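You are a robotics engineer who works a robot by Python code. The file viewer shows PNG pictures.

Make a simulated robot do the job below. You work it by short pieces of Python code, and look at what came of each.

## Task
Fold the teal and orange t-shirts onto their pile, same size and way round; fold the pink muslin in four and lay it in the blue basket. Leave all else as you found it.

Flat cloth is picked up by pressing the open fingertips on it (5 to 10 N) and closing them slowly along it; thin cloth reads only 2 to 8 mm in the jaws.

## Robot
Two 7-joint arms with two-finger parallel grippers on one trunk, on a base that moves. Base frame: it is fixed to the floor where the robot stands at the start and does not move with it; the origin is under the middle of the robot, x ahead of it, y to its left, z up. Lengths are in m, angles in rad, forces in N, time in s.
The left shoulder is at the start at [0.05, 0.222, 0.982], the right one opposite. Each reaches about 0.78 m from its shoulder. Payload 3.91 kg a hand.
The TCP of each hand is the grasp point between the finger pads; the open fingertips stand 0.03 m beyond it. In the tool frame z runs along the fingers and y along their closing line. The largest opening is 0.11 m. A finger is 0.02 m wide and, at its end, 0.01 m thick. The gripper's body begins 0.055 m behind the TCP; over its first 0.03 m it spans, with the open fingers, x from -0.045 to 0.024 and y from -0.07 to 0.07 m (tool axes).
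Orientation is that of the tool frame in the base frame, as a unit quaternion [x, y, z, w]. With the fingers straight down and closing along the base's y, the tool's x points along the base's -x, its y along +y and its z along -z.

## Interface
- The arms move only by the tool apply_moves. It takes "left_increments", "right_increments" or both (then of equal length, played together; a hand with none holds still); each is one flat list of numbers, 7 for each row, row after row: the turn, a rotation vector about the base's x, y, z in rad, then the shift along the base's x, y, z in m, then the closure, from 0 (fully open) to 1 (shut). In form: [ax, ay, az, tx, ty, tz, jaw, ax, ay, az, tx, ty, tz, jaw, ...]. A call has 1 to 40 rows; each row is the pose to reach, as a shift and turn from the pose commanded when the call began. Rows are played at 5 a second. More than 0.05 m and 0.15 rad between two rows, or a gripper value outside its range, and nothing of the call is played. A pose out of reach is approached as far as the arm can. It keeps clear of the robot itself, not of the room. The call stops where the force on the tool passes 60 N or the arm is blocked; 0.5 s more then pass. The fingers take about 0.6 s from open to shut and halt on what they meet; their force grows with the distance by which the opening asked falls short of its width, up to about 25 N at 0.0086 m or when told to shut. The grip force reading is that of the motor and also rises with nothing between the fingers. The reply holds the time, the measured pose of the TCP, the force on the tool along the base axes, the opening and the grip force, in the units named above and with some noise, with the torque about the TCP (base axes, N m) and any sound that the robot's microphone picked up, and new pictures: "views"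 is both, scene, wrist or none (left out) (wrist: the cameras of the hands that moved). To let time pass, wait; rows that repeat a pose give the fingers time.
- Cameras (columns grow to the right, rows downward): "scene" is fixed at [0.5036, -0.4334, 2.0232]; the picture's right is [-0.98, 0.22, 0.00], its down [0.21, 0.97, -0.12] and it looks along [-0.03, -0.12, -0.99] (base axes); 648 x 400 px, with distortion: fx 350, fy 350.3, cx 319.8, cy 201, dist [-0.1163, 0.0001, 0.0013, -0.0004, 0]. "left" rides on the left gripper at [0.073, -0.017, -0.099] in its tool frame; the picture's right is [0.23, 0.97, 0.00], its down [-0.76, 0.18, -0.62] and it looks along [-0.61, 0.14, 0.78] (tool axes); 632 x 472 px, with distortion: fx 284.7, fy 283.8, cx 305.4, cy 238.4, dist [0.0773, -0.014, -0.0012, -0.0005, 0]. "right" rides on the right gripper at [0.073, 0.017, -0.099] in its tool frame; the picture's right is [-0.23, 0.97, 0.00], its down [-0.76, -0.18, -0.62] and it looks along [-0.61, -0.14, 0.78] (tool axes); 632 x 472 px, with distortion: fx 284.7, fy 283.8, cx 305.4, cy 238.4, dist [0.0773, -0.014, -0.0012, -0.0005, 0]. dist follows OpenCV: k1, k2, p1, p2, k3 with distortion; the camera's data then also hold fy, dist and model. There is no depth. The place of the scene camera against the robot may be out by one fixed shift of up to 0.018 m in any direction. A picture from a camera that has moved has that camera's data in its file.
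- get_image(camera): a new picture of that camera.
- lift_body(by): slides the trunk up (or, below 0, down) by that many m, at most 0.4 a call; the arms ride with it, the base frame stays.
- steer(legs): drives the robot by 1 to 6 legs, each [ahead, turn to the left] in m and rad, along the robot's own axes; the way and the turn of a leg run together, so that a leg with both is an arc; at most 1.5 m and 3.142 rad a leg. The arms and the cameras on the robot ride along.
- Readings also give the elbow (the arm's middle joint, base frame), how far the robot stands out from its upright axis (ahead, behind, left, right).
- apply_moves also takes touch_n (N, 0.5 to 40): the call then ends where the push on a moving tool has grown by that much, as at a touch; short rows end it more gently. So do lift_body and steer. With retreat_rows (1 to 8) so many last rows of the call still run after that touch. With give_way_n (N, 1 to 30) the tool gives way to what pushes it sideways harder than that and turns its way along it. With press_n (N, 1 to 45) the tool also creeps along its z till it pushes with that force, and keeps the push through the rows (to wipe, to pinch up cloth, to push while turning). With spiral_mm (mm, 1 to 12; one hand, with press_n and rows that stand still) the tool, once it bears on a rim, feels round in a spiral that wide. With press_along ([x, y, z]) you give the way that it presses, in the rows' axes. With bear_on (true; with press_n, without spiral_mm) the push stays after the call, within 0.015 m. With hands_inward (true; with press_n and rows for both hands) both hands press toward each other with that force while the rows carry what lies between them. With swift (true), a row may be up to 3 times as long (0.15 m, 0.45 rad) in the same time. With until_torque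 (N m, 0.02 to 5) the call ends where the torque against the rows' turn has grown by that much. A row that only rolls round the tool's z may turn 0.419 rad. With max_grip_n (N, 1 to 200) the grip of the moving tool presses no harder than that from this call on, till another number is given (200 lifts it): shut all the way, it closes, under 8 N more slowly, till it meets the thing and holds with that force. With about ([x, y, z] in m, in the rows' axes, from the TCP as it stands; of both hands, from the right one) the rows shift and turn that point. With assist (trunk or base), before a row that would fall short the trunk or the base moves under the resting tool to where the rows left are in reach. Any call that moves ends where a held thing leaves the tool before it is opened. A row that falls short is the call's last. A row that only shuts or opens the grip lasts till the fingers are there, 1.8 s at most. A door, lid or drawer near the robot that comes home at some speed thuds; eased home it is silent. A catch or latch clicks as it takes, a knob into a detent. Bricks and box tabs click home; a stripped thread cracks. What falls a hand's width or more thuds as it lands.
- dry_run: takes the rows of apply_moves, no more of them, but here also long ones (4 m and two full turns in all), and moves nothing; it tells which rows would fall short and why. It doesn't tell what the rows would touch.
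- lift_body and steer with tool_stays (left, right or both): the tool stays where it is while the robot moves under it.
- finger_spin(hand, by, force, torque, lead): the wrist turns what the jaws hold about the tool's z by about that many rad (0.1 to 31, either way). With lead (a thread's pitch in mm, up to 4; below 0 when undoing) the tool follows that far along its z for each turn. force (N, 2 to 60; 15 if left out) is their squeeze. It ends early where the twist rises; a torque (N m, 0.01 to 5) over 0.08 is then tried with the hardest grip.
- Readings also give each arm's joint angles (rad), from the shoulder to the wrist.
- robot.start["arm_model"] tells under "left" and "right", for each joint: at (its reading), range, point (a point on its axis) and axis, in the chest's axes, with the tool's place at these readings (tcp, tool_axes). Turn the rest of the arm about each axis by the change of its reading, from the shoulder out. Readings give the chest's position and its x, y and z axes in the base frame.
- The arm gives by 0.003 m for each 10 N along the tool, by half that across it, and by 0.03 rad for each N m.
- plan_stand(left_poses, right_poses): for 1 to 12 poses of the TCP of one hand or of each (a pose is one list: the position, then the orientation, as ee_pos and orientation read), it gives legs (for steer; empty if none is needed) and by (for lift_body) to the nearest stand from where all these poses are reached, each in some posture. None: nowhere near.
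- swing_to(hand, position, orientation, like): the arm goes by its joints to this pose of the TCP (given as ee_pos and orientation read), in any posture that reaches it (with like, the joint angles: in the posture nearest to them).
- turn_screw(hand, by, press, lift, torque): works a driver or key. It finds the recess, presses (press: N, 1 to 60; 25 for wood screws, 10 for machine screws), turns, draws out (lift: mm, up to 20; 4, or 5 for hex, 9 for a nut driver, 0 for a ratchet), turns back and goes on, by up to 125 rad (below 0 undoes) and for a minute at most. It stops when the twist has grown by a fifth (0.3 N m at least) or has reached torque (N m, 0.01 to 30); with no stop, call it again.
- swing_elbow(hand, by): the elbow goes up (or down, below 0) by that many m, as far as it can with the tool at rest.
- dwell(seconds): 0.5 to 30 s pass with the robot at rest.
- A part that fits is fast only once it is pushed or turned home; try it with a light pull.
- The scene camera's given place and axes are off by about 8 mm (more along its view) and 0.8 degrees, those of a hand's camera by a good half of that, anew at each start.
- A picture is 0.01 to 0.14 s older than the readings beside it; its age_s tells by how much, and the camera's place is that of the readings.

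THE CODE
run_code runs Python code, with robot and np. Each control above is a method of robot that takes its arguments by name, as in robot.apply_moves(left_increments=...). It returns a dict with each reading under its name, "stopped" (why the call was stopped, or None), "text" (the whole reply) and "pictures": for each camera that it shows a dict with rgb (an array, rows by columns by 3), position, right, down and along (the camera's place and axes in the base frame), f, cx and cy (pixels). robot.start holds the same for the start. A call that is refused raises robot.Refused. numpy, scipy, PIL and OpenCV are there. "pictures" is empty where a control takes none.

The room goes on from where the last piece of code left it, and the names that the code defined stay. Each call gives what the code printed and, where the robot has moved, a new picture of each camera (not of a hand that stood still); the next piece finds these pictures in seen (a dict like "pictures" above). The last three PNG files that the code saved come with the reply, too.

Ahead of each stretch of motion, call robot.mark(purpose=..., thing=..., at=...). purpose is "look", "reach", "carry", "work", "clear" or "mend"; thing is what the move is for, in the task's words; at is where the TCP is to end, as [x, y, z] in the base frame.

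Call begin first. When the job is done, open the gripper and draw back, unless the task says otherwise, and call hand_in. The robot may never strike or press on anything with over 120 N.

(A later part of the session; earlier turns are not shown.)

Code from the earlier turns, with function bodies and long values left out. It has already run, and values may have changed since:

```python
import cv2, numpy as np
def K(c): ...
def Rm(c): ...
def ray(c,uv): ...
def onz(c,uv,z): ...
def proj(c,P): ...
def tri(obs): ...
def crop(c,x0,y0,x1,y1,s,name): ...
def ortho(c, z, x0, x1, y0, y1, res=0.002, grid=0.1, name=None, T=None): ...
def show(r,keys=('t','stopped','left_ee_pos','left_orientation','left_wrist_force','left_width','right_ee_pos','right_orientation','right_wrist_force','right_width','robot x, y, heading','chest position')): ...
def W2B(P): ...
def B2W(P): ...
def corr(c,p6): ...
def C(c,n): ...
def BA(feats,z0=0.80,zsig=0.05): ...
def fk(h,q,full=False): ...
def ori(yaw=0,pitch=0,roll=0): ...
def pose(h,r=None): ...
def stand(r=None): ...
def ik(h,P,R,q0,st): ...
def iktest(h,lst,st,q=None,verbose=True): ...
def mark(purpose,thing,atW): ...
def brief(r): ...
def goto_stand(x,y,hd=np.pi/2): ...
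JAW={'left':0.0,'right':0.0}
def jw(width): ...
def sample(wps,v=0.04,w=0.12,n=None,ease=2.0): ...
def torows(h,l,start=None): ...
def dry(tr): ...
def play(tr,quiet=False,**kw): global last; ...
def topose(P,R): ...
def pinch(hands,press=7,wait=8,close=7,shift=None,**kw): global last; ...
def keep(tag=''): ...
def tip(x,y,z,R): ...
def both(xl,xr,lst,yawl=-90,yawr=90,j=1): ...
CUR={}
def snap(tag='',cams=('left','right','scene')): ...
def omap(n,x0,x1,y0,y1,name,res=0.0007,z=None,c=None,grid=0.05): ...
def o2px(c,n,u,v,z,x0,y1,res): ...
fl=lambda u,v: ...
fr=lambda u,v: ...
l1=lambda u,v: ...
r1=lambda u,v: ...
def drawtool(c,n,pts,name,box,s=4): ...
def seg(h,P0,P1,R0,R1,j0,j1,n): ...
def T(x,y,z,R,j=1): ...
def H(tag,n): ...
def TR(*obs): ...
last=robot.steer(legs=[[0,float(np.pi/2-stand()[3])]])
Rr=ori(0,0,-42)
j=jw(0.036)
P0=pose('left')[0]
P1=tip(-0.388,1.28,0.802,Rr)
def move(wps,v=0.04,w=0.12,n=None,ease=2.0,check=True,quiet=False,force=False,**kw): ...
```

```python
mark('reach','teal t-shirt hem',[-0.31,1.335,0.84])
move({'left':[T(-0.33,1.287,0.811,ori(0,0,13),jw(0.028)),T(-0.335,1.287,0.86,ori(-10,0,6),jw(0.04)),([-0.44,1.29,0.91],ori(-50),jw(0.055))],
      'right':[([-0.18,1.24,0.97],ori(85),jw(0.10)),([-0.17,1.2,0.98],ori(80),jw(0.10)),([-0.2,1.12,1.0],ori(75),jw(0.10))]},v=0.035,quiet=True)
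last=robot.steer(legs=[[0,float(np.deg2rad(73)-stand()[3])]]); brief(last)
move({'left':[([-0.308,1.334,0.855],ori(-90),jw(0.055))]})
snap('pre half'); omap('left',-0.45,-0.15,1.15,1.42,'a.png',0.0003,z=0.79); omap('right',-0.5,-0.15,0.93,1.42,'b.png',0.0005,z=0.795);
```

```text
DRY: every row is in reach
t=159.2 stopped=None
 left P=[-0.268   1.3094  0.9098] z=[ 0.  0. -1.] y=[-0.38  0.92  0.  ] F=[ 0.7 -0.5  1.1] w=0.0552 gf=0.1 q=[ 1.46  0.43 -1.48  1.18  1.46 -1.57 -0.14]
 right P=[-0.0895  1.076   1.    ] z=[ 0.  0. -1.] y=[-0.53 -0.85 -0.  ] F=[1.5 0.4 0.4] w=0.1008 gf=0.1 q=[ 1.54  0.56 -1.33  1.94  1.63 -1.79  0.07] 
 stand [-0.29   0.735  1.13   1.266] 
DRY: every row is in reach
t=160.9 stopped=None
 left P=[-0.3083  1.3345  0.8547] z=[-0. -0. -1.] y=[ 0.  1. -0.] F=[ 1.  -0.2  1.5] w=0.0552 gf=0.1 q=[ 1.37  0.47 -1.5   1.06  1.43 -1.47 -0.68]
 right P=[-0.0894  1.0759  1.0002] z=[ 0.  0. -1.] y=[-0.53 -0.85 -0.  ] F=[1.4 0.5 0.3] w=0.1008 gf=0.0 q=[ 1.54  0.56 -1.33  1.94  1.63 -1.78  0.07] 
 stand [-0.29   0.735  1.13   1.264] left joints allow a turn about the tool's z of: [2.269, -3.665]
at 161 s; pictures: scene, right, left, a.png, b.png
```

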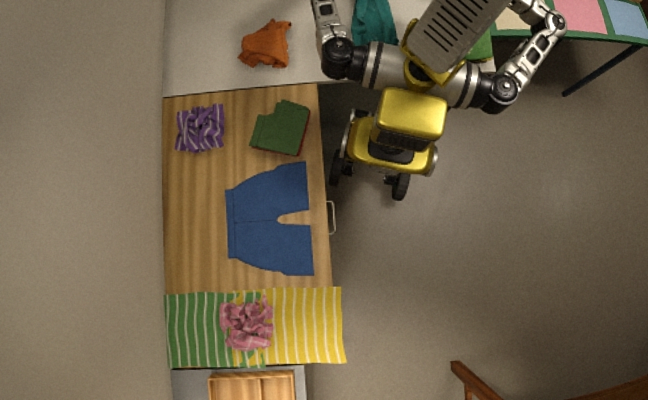

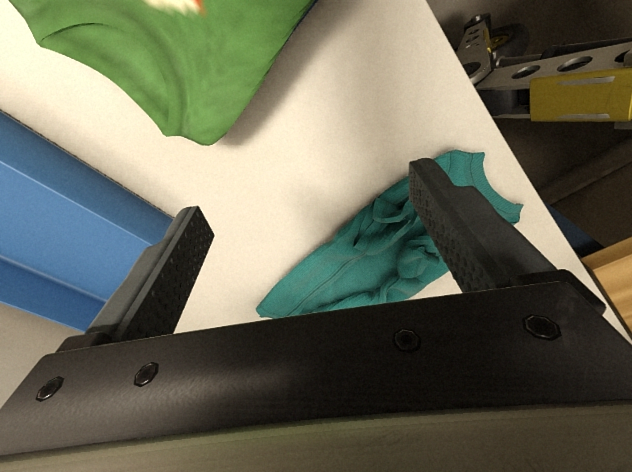

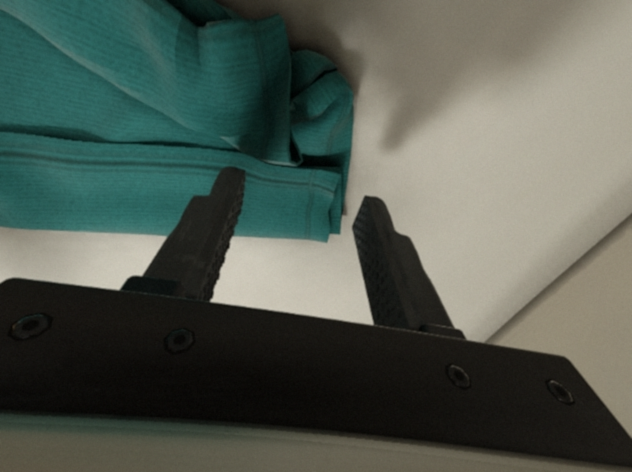

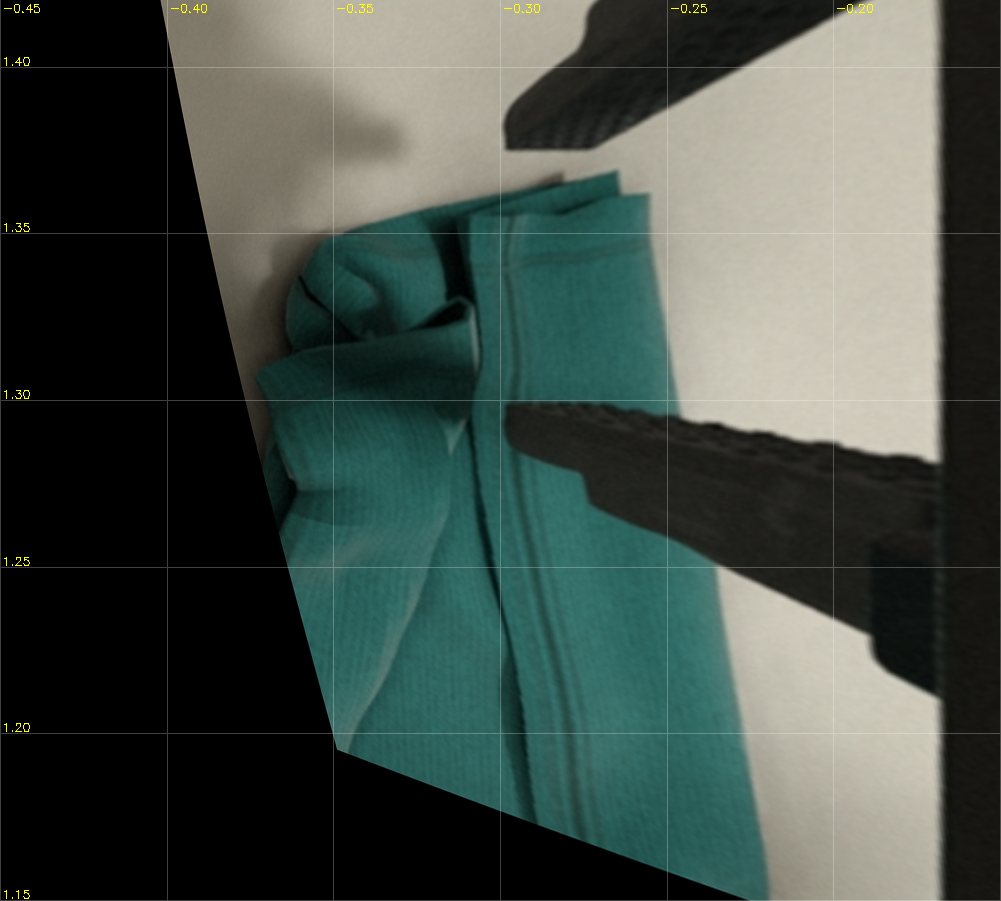

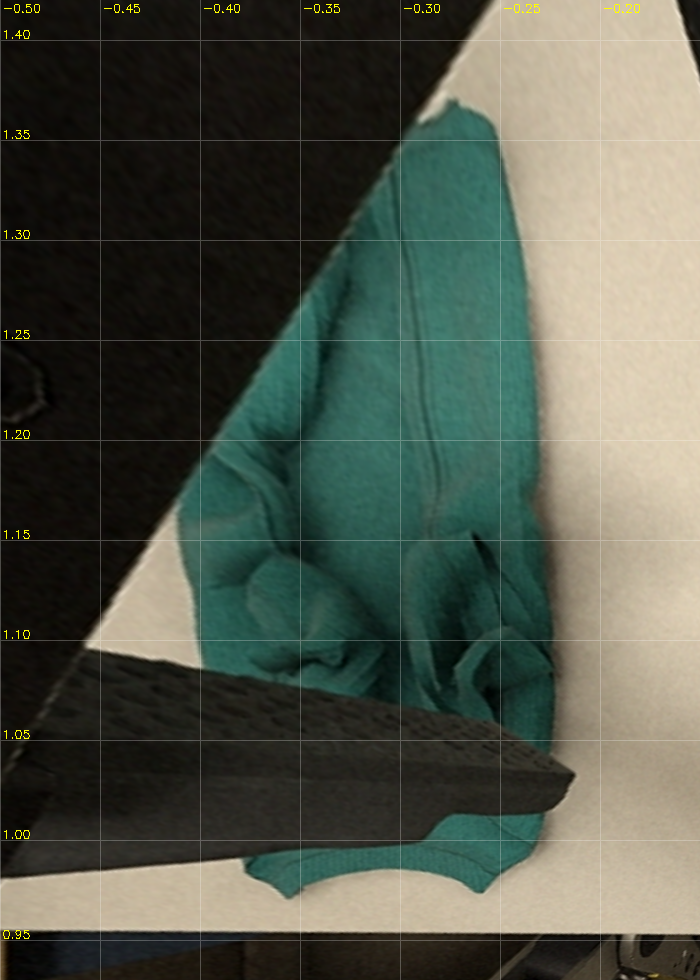

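```python
move({'left':[([-0.314,1.334,0.826],ori(-90),jw(0.058))]},v=0.015,ease=1,check=False,quiet=True)
pinch(['left'],7,4,7,shift={'left':[0,-0.018,0]})
assert last['left_width']>0.002
mark('work','teal t-shirt',[-0.315,1.01,0.845])
move({'left':[T(-0.314,1.315,0.792,ori(-90)),T(-0.314,1.26,0.862,ori(-90,2)),T(-0.314,1.175,0.918,ori(-90,8)),T(-0.315,1.09,0.885,ori(-90,14)),T(-0.316,1.035,0.835,ori(-90,18))]},v=0.022)
snap('half held'); omap('left',-0.45,-0.15,0.93,1.25,'a.png',0.0003,z=0.80); omap('right',-0.5,-0.15,0.93,1.3,'b.png',0.0004,z=0.80);
```

```text
t=164.5 stopped=None
 left P=[-0.3135  1.316   0.8154] z=[-0.  0. -1.] y=[-0.01  1.    0.  ] F=[1.1 2.9 4.7] w=0.0036 gf=21.1 q=[ 1.29  0.51 -1.51  1.15  1.38 -1.4  -0.61]
 right P=[-0.0895  1.0757  1.0003] z=[ 0.  0. -1.] y=[-0.53 -0.85 -0.  ] F=[1.3 0.5 0.4] w=0.1008 gf=0.1 q=[ 1.54  0.56 -1.33  1.94  1.63 -1.78  0.07] 
 stand [-0.29   0.735  1.13   1.264] left joints allow a turn about the tool's z of: [2.269, -3.665]
DRY: every row is in reach
t=168.6 stopped=None
 left P=[-0.3165  1.0251  0.8615] z=[ 0.    0.31 -0.95] y=[-0.    0.95  0.31] F=[0.2 0.4 1.6] w=0.0034 gf=21.8 q=[ 1.26  0.59 -1.73  2.49  0.9  -1.76  0.63]
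 right P=[-0.0894  1.076   1.0001] z=[ 0.  0. -1.] y=[-0.53 -0.85 -0.  ] F=[1.5 0.3 0.4] w=0.1008 gf=0.1 q=[ 1.54  0.56 -1.33  1.94  1.63 -1.78  0.07] 
 stand [-0.29   0.735  1.13   1.264] left joints allow a turn about the tool's z of: [4.363, -2.618]
at 169 s; pictures: scene, left, a.png, b.png
```

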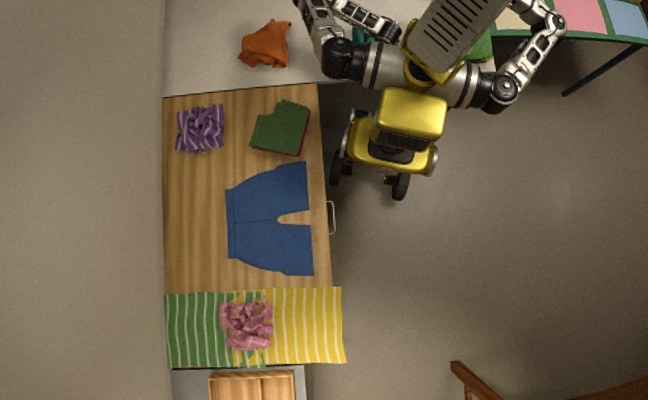

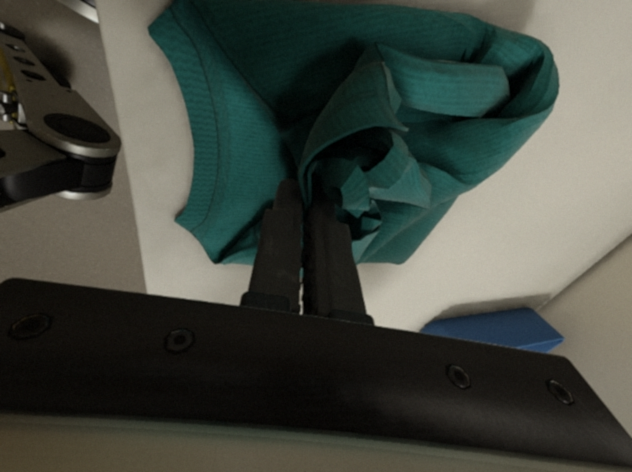

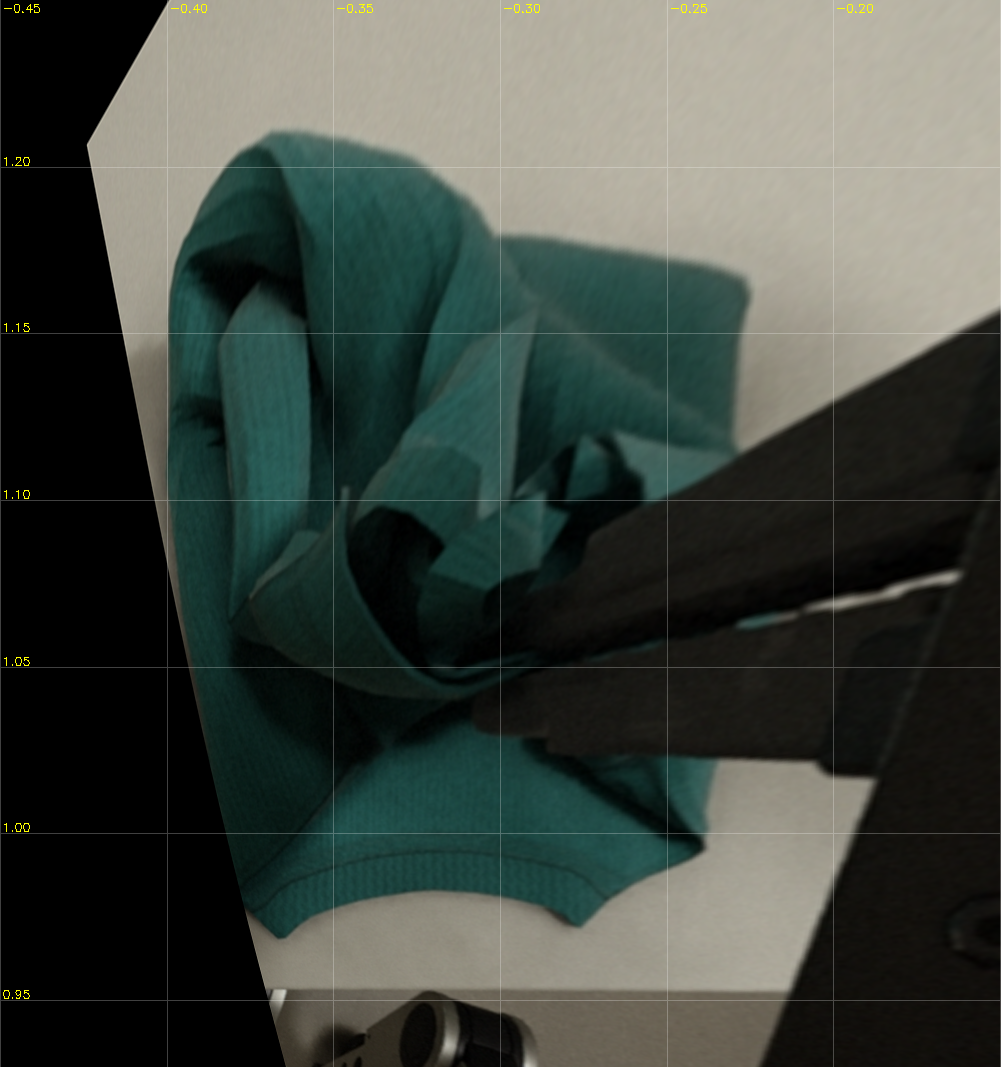

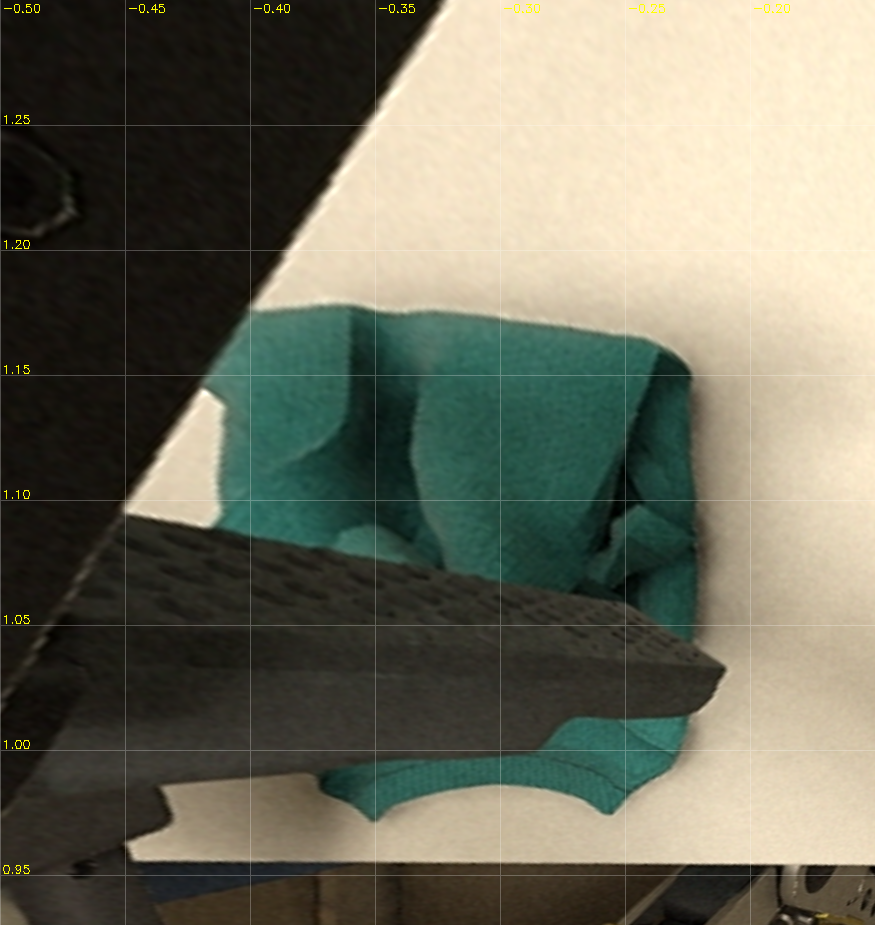

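```python
mark('mend','teal t-shirt',[-0.314,1.33,0.83])
move({'left':[T(-0.315,1.10,0.90,ori(-90,12)),T(-0.314,1.19,0.915,ori(-90,6)),T(-0.314,1.275,0.855,ori(-90,0)),T(-0.314,1.318,0.795,ori(-90))]},v=0.025,quiet=True)
R=ori(-90); P=pose('left')[0]
tr={'left':seg('left',P,[-0.314,1.318,0.8125],R,R,1,1,2)+seg('left',[-0.314,1.318,0.8125],[-0.314,1.338,0.8115],R,R,jw(0.004),jw(0.056),6)+seg('left',[-0.314,1.338,0.8115],[-0.316,1.336,0.85],R,R,jw(0.056),jw(0.056),2)}
play(tr,quiet=True)
move({'left':[([-0.36,1.28,0.93],ori(-80),jw(0.08)),([-0.43,1.2,0.97],ori(-70),jw(0.10))]})
snap('unhalved'); omap('left',-0.5,-0.15,0.93,1.42,'a.png',0.0004,z=0.795); crop(CUR['left'],0,0,632,330,2.5,'b.png')
```

```text
DRY: every row is in reach
DRY: every row is in reach
t=177.0 stopped=None
 left P=[-0.4302  1.1993  0.9695] z=[ 0. -0. -1.] y=[-0.35  0.94 -0.  ] F=[1.2 1.5 0.6] w=0.1010 gf=0.2 q=[ 1.47  1.1  -1.34  1.97  1.58 -1.71 -0.04]
 right P=[-0.0894  1.076   1.0002] z=[ 0.  0. -1.] y=[-0.53 -0.85 -0.  ] F=[ 1.5 -0.2  0.3] w=0.1008 gf=0.1 q=[ 1.54  0.56 -1.33  1.94  1.63 -1.78  0.07] 
 stand [-0.29   0.735  1.13   1.264] left joints allow a turn about the tool's z of: [2.967, -2.967]
at 177 s; pictures: scene, left, a.png, b.png
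```

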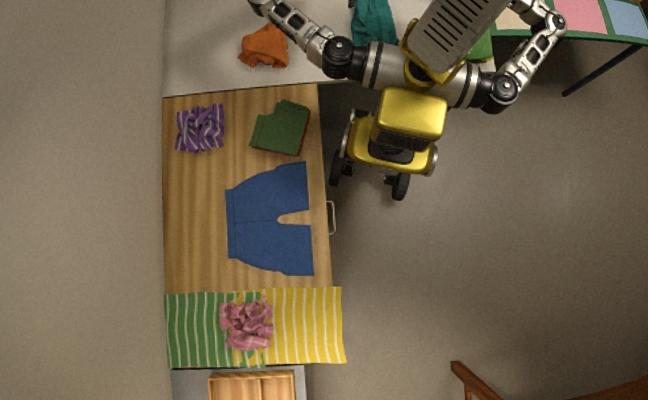

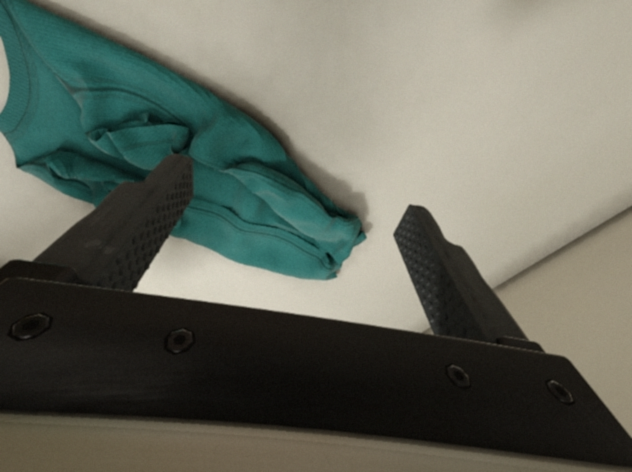

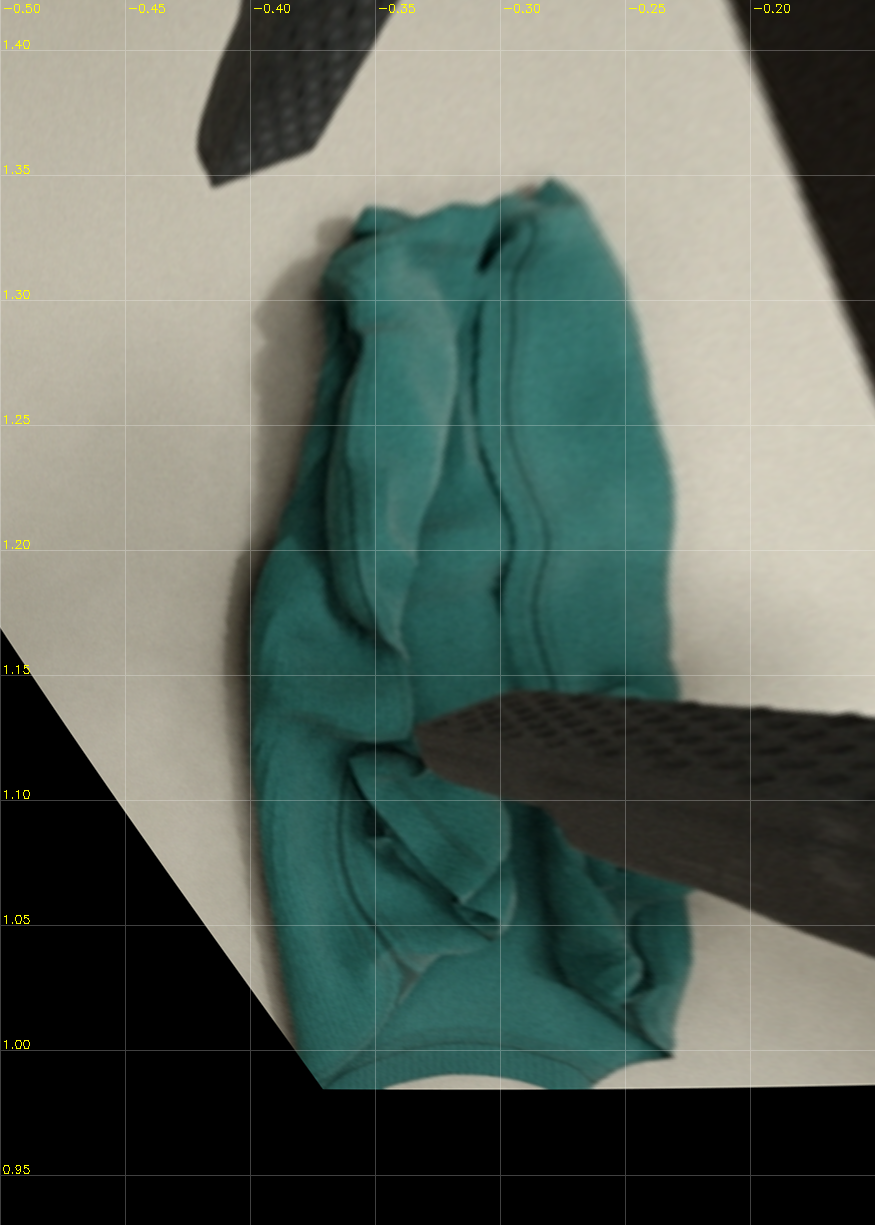

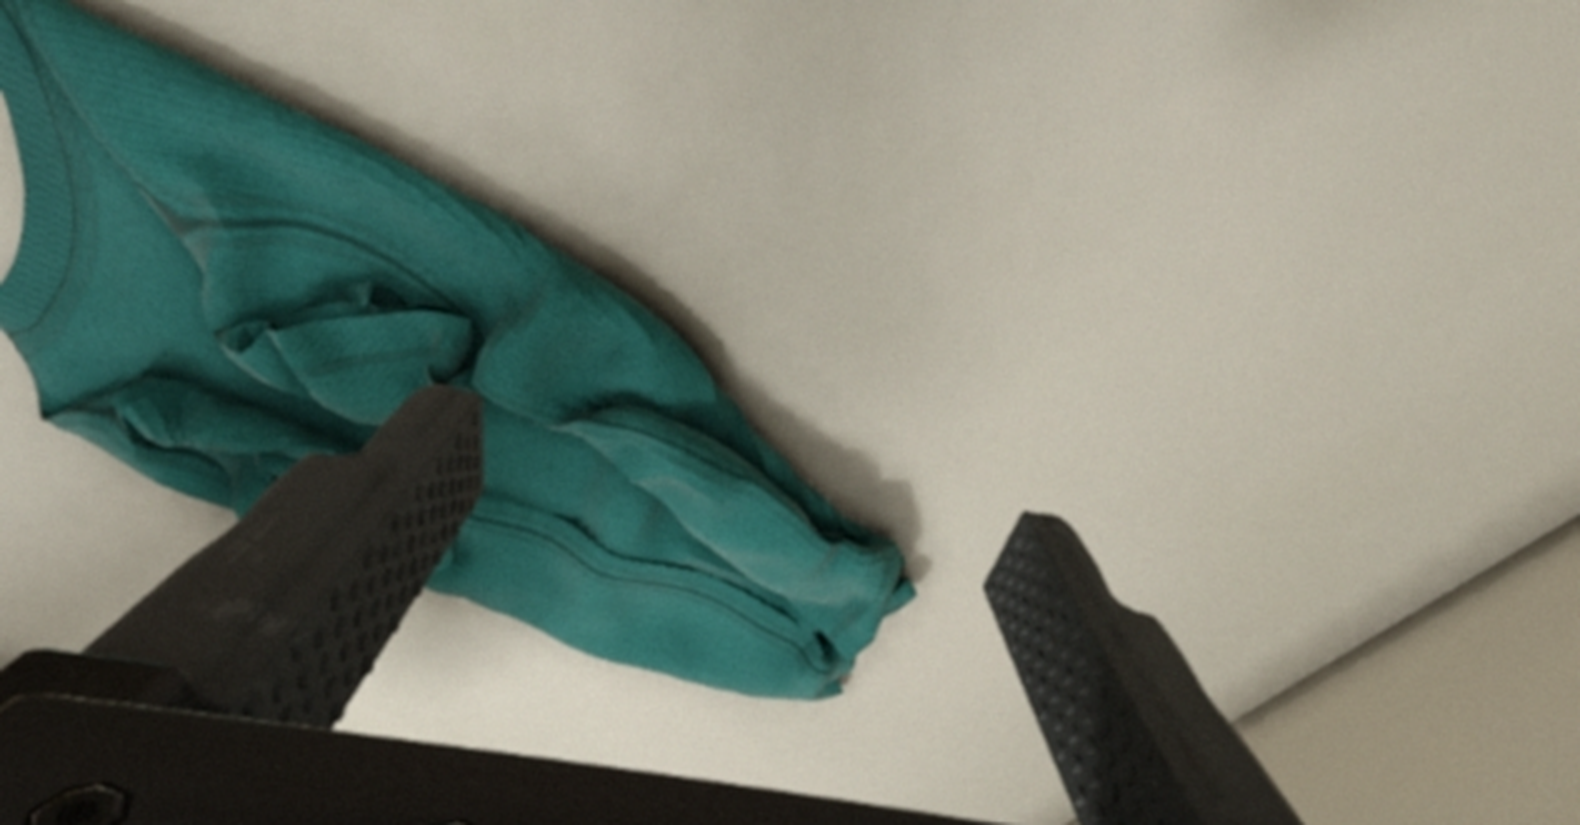

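```python
def spread(h,w1,shift,press=8,wait=4,n=9,up=0.04):
    global last
    j0=JAW[h]; j1=jw(w1); sh=W2B(shift); rows=[]
    for i in range(wait): rows+=[0,0,0,0,0,0,j0]
    for i in range(n):
        f=(i+1)/n; rows+=[0,0,0]+[float(x) for x in sh*f]+[float(j0+(j1-j0)*f)]
    last=robot.apply_moves(press_n=press,**{h+'_increments':rows}); JAW[h]=j1; brief(last)
mark('mend','teal t-shirt',[-0.328,1.275,0.82])
move({'left':[([-0.345,1.265,0.885],ori(-8),jw(0.024)),([-0.328,1.275,0.828],ori(0),jw(0.024))]},quiet=True)
spread('left',0.11,[-0.043,0,0])
```

```text
DRY: every row is in reach
t=183.1 stopped=None
 left P=[-0.3699  1.2755  0.8172] z=[-0.01  0.   -1.  ] y=[-1.   -0.    0.01] F=[3.9 0.9 8.5] w=0.1096 gf=0.0 q=[ 1.24  0.76 -1.48  1.48  1.34 -1.42  1.04]
 right P=[-0.0892  1.0756  1.0002] z=[ 0.  0. -1.] y=[-0.53 -0.85 -0.  ] F=[1.3 0.3 0.9] w=0.1008 gf=0.0 q=[ 1.54  0.56 -1.33  1.94  1.63 -1.79  0.07] 
 stand [-0.29   0.735  1.129  1.264] left joints allow a turn about the tool's z of: [4.014, -1.92]
at 183 s; pictures: scene, left
```

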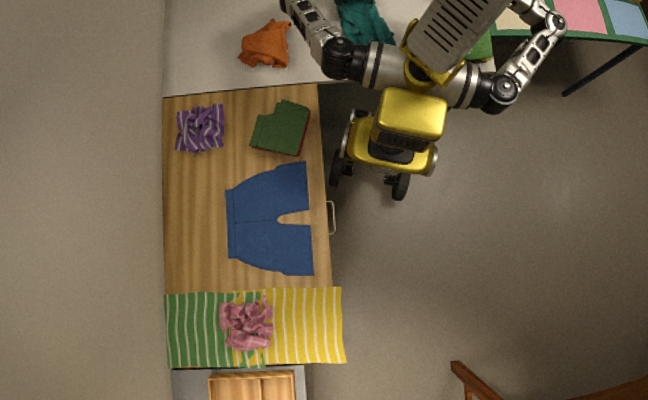

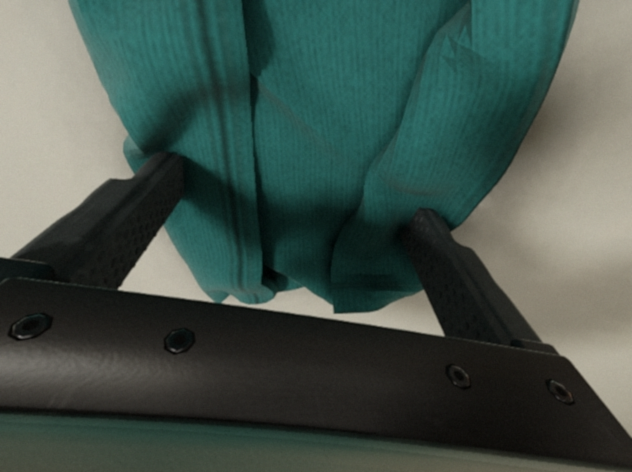

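```python
move({'left':[([-0.372,1.275,0.86],ori(0),0),([-0.36,1.2,0.97],ori(-25),jw(0.10))],
      'right':[([-0.08,1.075,1.0],ori(55),jw(0.10)),([-0.03,1.08,0.99],ori(15),jw(0.10))]},quiet=True)
last=robot.steer(legs=[[0,float(np.pi/2-stand()[3])]]); brief(last)
snap('look'); omap('left',-0.55,-0.15,0.93,1.42,'a.png',0.0004,z=0.795); omap('right',-0.55,-0.15,0.93,1.42,'b.png',0.0004,z=0.795);
```

```text
DRY: every row is in reach
t=187.4 stopped=None
 left P=[-0.4976  1.1566  0.9662] z=[ 0.01  0.   -1.  ] y=[-0.99  0.13 -0.01] F=[0.1 0.7 0.1] w=0.1000 gf=0.0 q=[ 1.47  0.88 -1.36  1.9   1.56 -1.71  0.88]
 right P=[-0.1458  1.1426  0.9901] z=[-0.  0. -1.] y=[-0.84 -0.54  0.  ] F=[0.4 0.8 1.5] w=0.1008 gf=0.1 q=[ 1.57  0.72 -1.4   1.92  1.63 -1.73  0.64] 
 stand [-0.29   0.735  1.13   1.572]
at 187 s; pictures: scene, right, left, a.png, b.png
```

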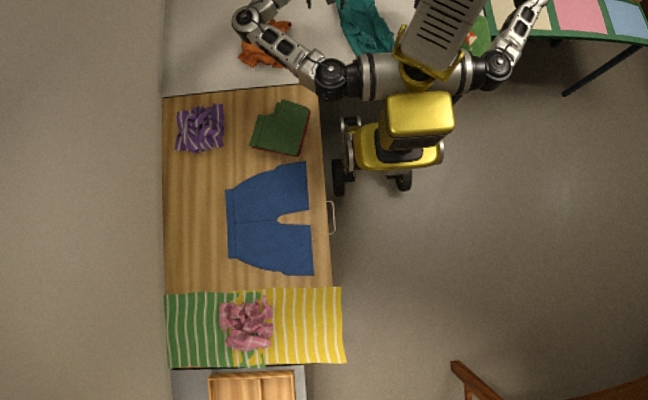

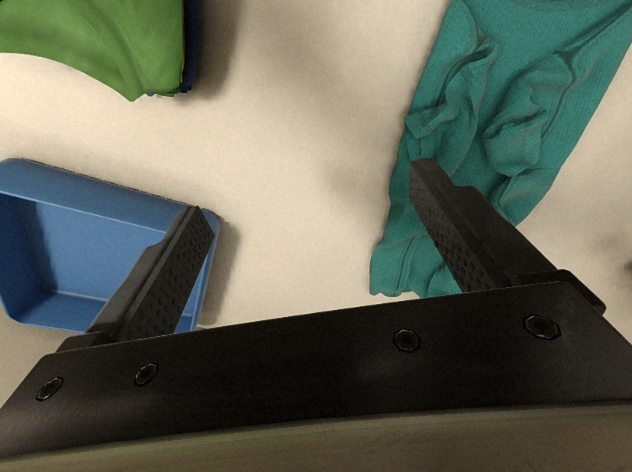

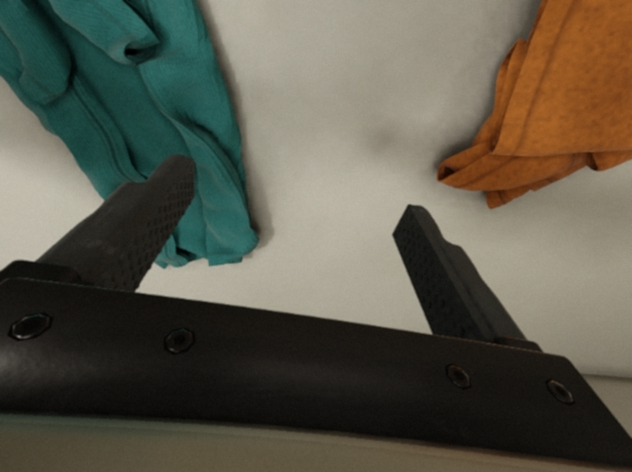

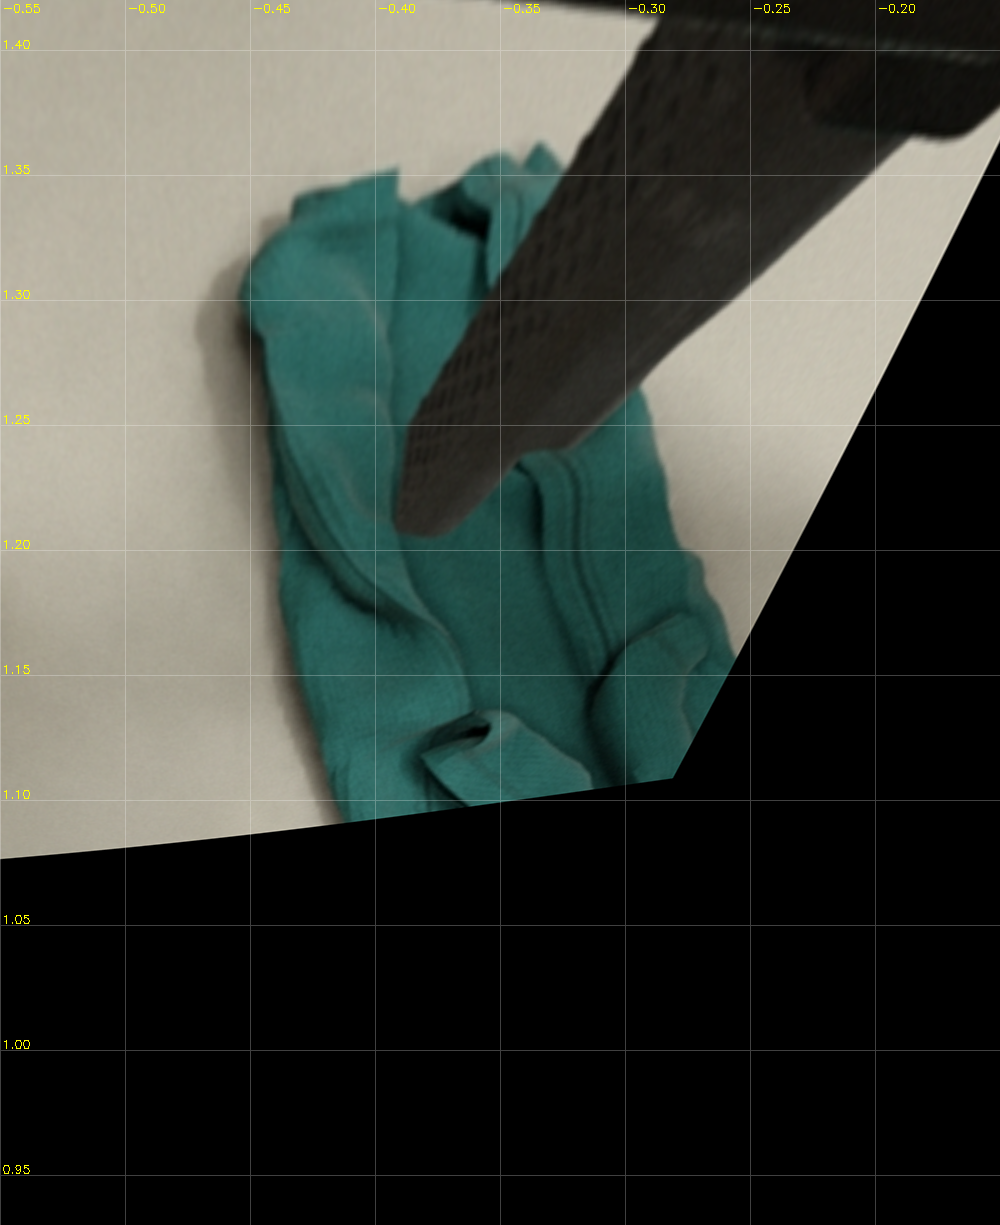

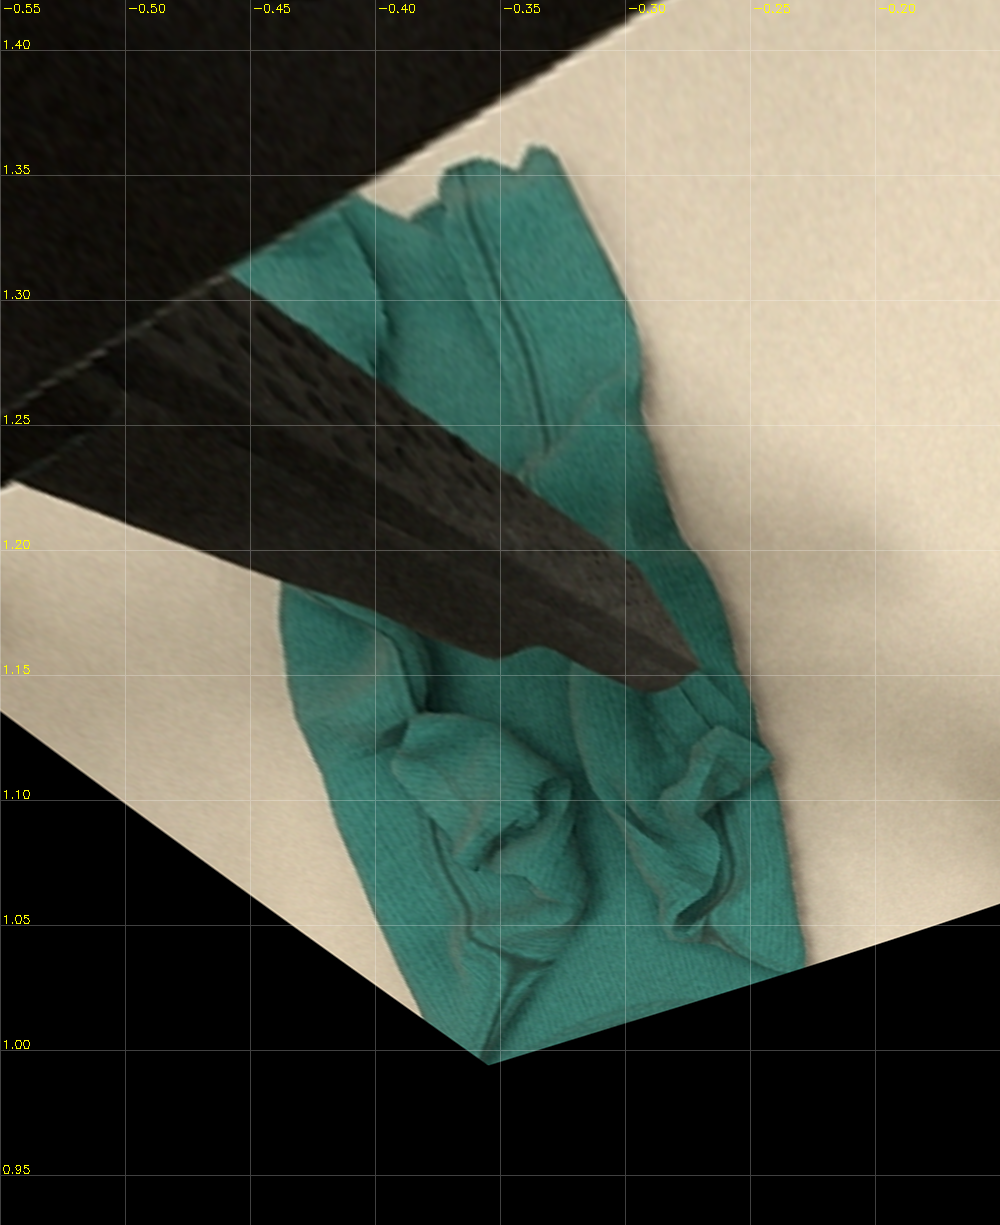

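```python
mark('mend','teal t-shirt sleeves',[-0.24,1.11,0.86])
move({'left':[T(-0.385,1.10,0.86,ori(-85,0,-20),jw(0.06))],'right':[T(-0.235,1.11,0.86,ori(95,0,20),jw(0.06))]})
snap('cuffs'); omap('left',-0.45,-0.2,0.97,1.22,'a.png',0.00025,z=0.812); omap('right',-0.45,-0.2,0.97,1.22,'b.png',0.00025,z=0.805);
```

```text
DRY: every row is in reach
t=190.7 stopped=None
 left P=[-0.3953  1.0997  0.8878] z=[ 0.34  0.   -0.94] y=[-0.09  1.   -0.03] F=[-0.2  0.4  0.9] w=0.0605 gf=0.1 q=[ 1.23  0.85 -1.4   2.1   1.45 -1.27 -0.27]
 right P=[-0.2252  1.1097  0.8884] z=[-0.34  0.   -0.94] y=[ 0.08 -1.   -0.03] F=[1.9 0.8 1.7] w=0.0605 gf=0.1 q=[ 1.28  0.72 -1.45  2.03  1.43 -1.27 -0.37] 
 stand [-0.29   0.735  1.13   1.572] left joints allow a turn about the tool's z of: [2.618, -3.316] right joints allow a turn about the tool's z of: [3.316, -2.618]
at 191 s; pictures: scene, right, left, a.png, b.png
```

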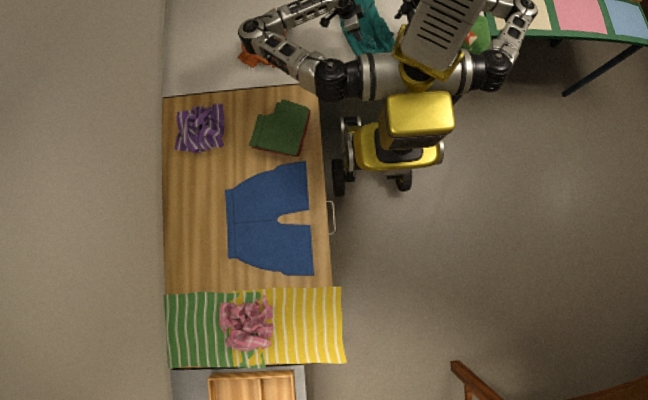

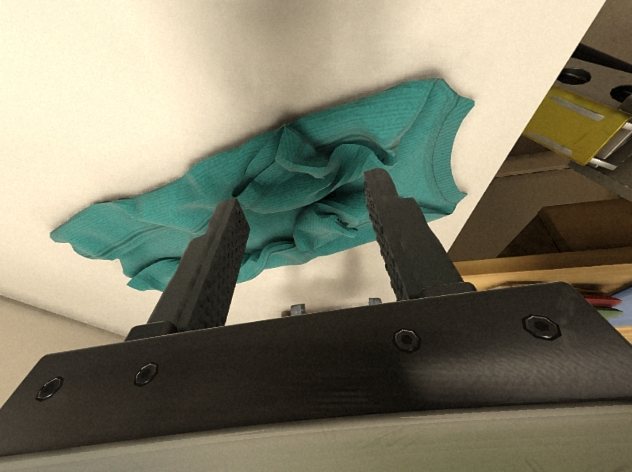

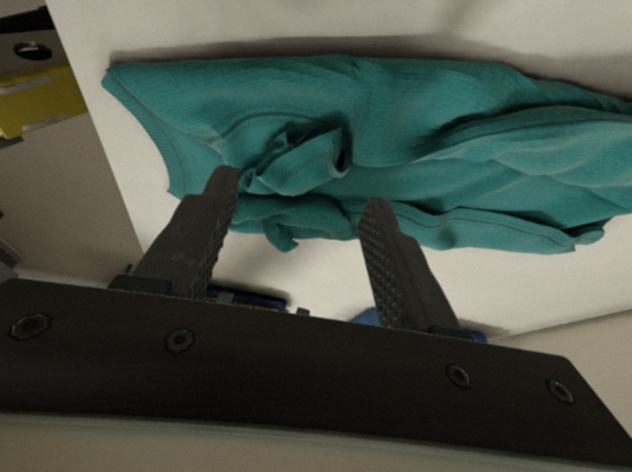

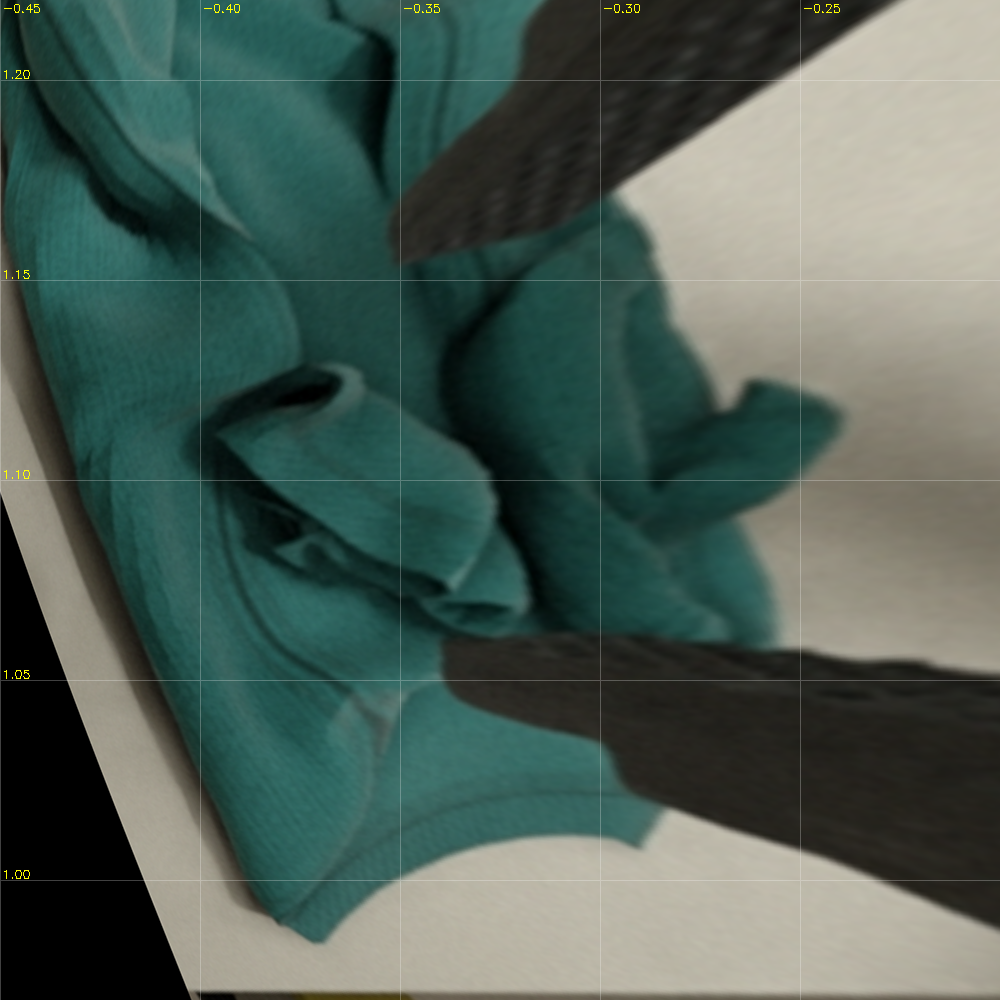

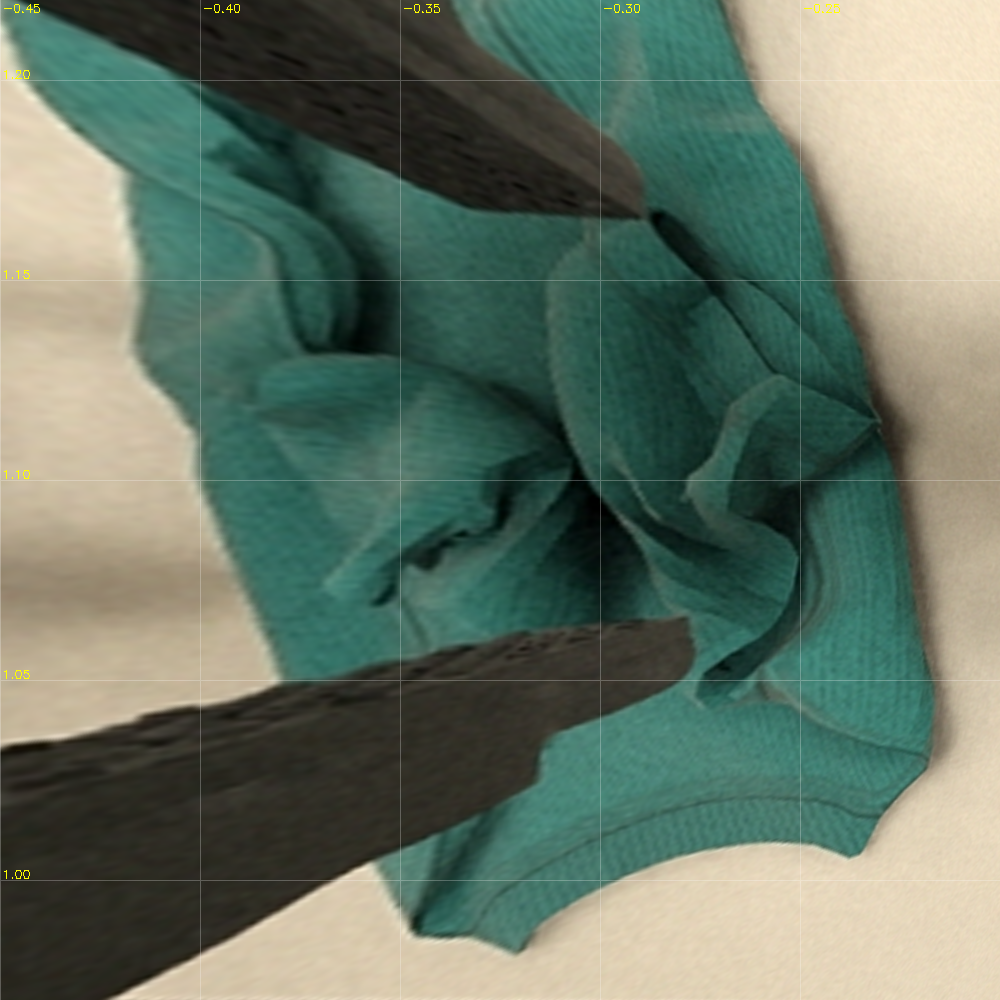

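```python
RL=ori(-85,0,-20); RR=ori(95,0,20)
move({'left':[T(-0.375,1.096,0.83,RL,jw(0.055)),T(-0.366,1.096,0.808,RL,jw(0.05))],'right':[T(-0.245,1.108,0.83,RR,jw(0.05)),T(-0.255,1.108,0.803,RR,jw(0.045))]},v=0.02,ease=1,quiet=True)
def close(hands,n=4,hold=1):
    tr={}
    for h in hands:
        P,R=pose(h); tr[h]=seg(h,P,P,R,R,JAW[h],1,n)+[(P,R,1)]*hold
    return play(tr)
close(['left','right'])
assert last['left_width']>0.001 and last['right_width']>0.001
move({'left':[T(-0.41,1.085,0.86,ori(-88,0,-20)),T(-0.47,1.078,0.86,ori(-90,0,-20))],'right':[T(-0.22,1.095,0.86,ori(92,0,20)),T(-0.17,1.082,0.86,ori(90,0,20))]},v=0.02)
```

```text
DRY: every row is in reach
t=194.5 stopped=None
 left P=[-0.376   1.0959  0.8362] z=[ 0.34 -0.   -0.94] y=[-0.08  1.   -0.03] F=[-0.5  0.7  1.2] w=0.0000 gf=20.0 q=[ 1.13  0.78 -1.47  2.04  1.31 -1.2  -0.25]
 right P=[-0.2444  1.1083  0.8306] z=[-0.34  0.   -0.94] y=[ 0.09 -1.   -0.03] F=[2.2 1.1 2.5] w=0.0032 gf=24.8 q=[ 1.17  0.64 -1.52  1.95  1.3  -1.18 -0.37] 
 stand [-0.29   0.735  1.13   1.572] left joints allow a turn about the tool's z of: [2.793, -3.316] right joints allow a turn about the tool's z of: [3.491, -2.618]
Traceback (most recent call last):
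  File "code61", line 10, in <module>
    assert last['left_width']>0.001 and last['right_width']>0.001
           ^^^^^^^^^^^^^^^^^^^^^^^^^^^^^^^^^^^^^^^^^^^^^^^^^^^^^^
AssertionError
at 195 s; pictures: scene, right, left
```

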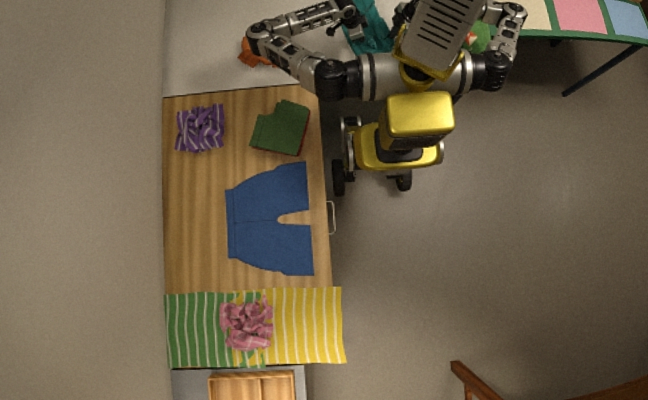

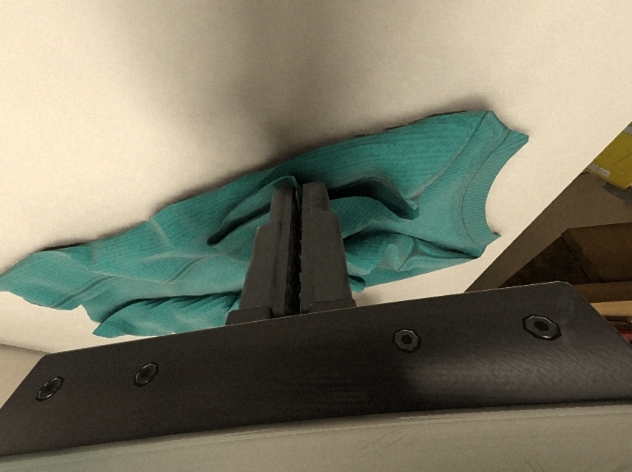

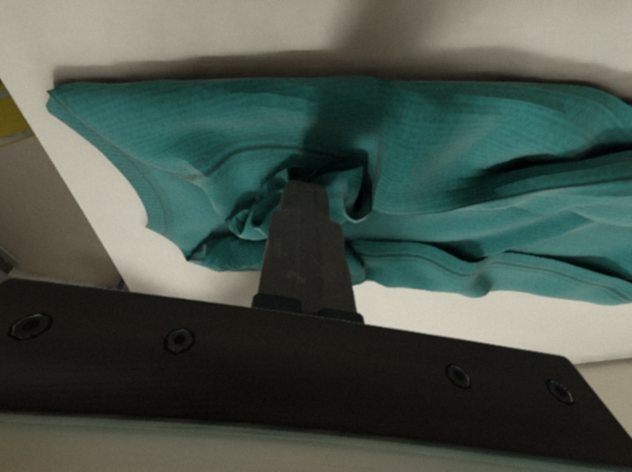

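```python
move({'left':[T(-0.372,1.095,0.826,RL,jw(0.035)),T(-0.372,1.095,0.822,RL,jw(0.062)),T(-0.366,1.095,0.797,RL,jw(0.062))]},v=0.02,ease=1,quiet=True,check=False)
snap('cuff2',('left',)); crop(CUR['left'],130,60,470,320,4,'a.png')
close(['left'],5)
```

```text
t=202.7 stopped=None
 left P=[-0.377   1.0952  0.826 ] z=[ 0.34 -0.   -0.94] y=[-0.08  1.   -0.03] F=[-0.3  0.4  0.6] w=0.0029 gf=5.1 q=[ 1.1   0.78 -1.47  2.03  1.29 -1.18 -0.27]
 right P=[-0.2444  1.1082  0.8306] z=[-0.34  0.   -0.94] y=[ 0.09 -1.   -0.03] F=[2.3 0.8 2.4] w=0.0032 gf=24.8 q=[ 1.17  0.64 -1.52  1.95  1.3  -1.18 -0.37] 
 stand [-0.29   0.735  1.13   1.572] left joints allow a turn about the tool's z of: [2.793, -3.316]
at 203 s; pictures: scene, left, a.png
```

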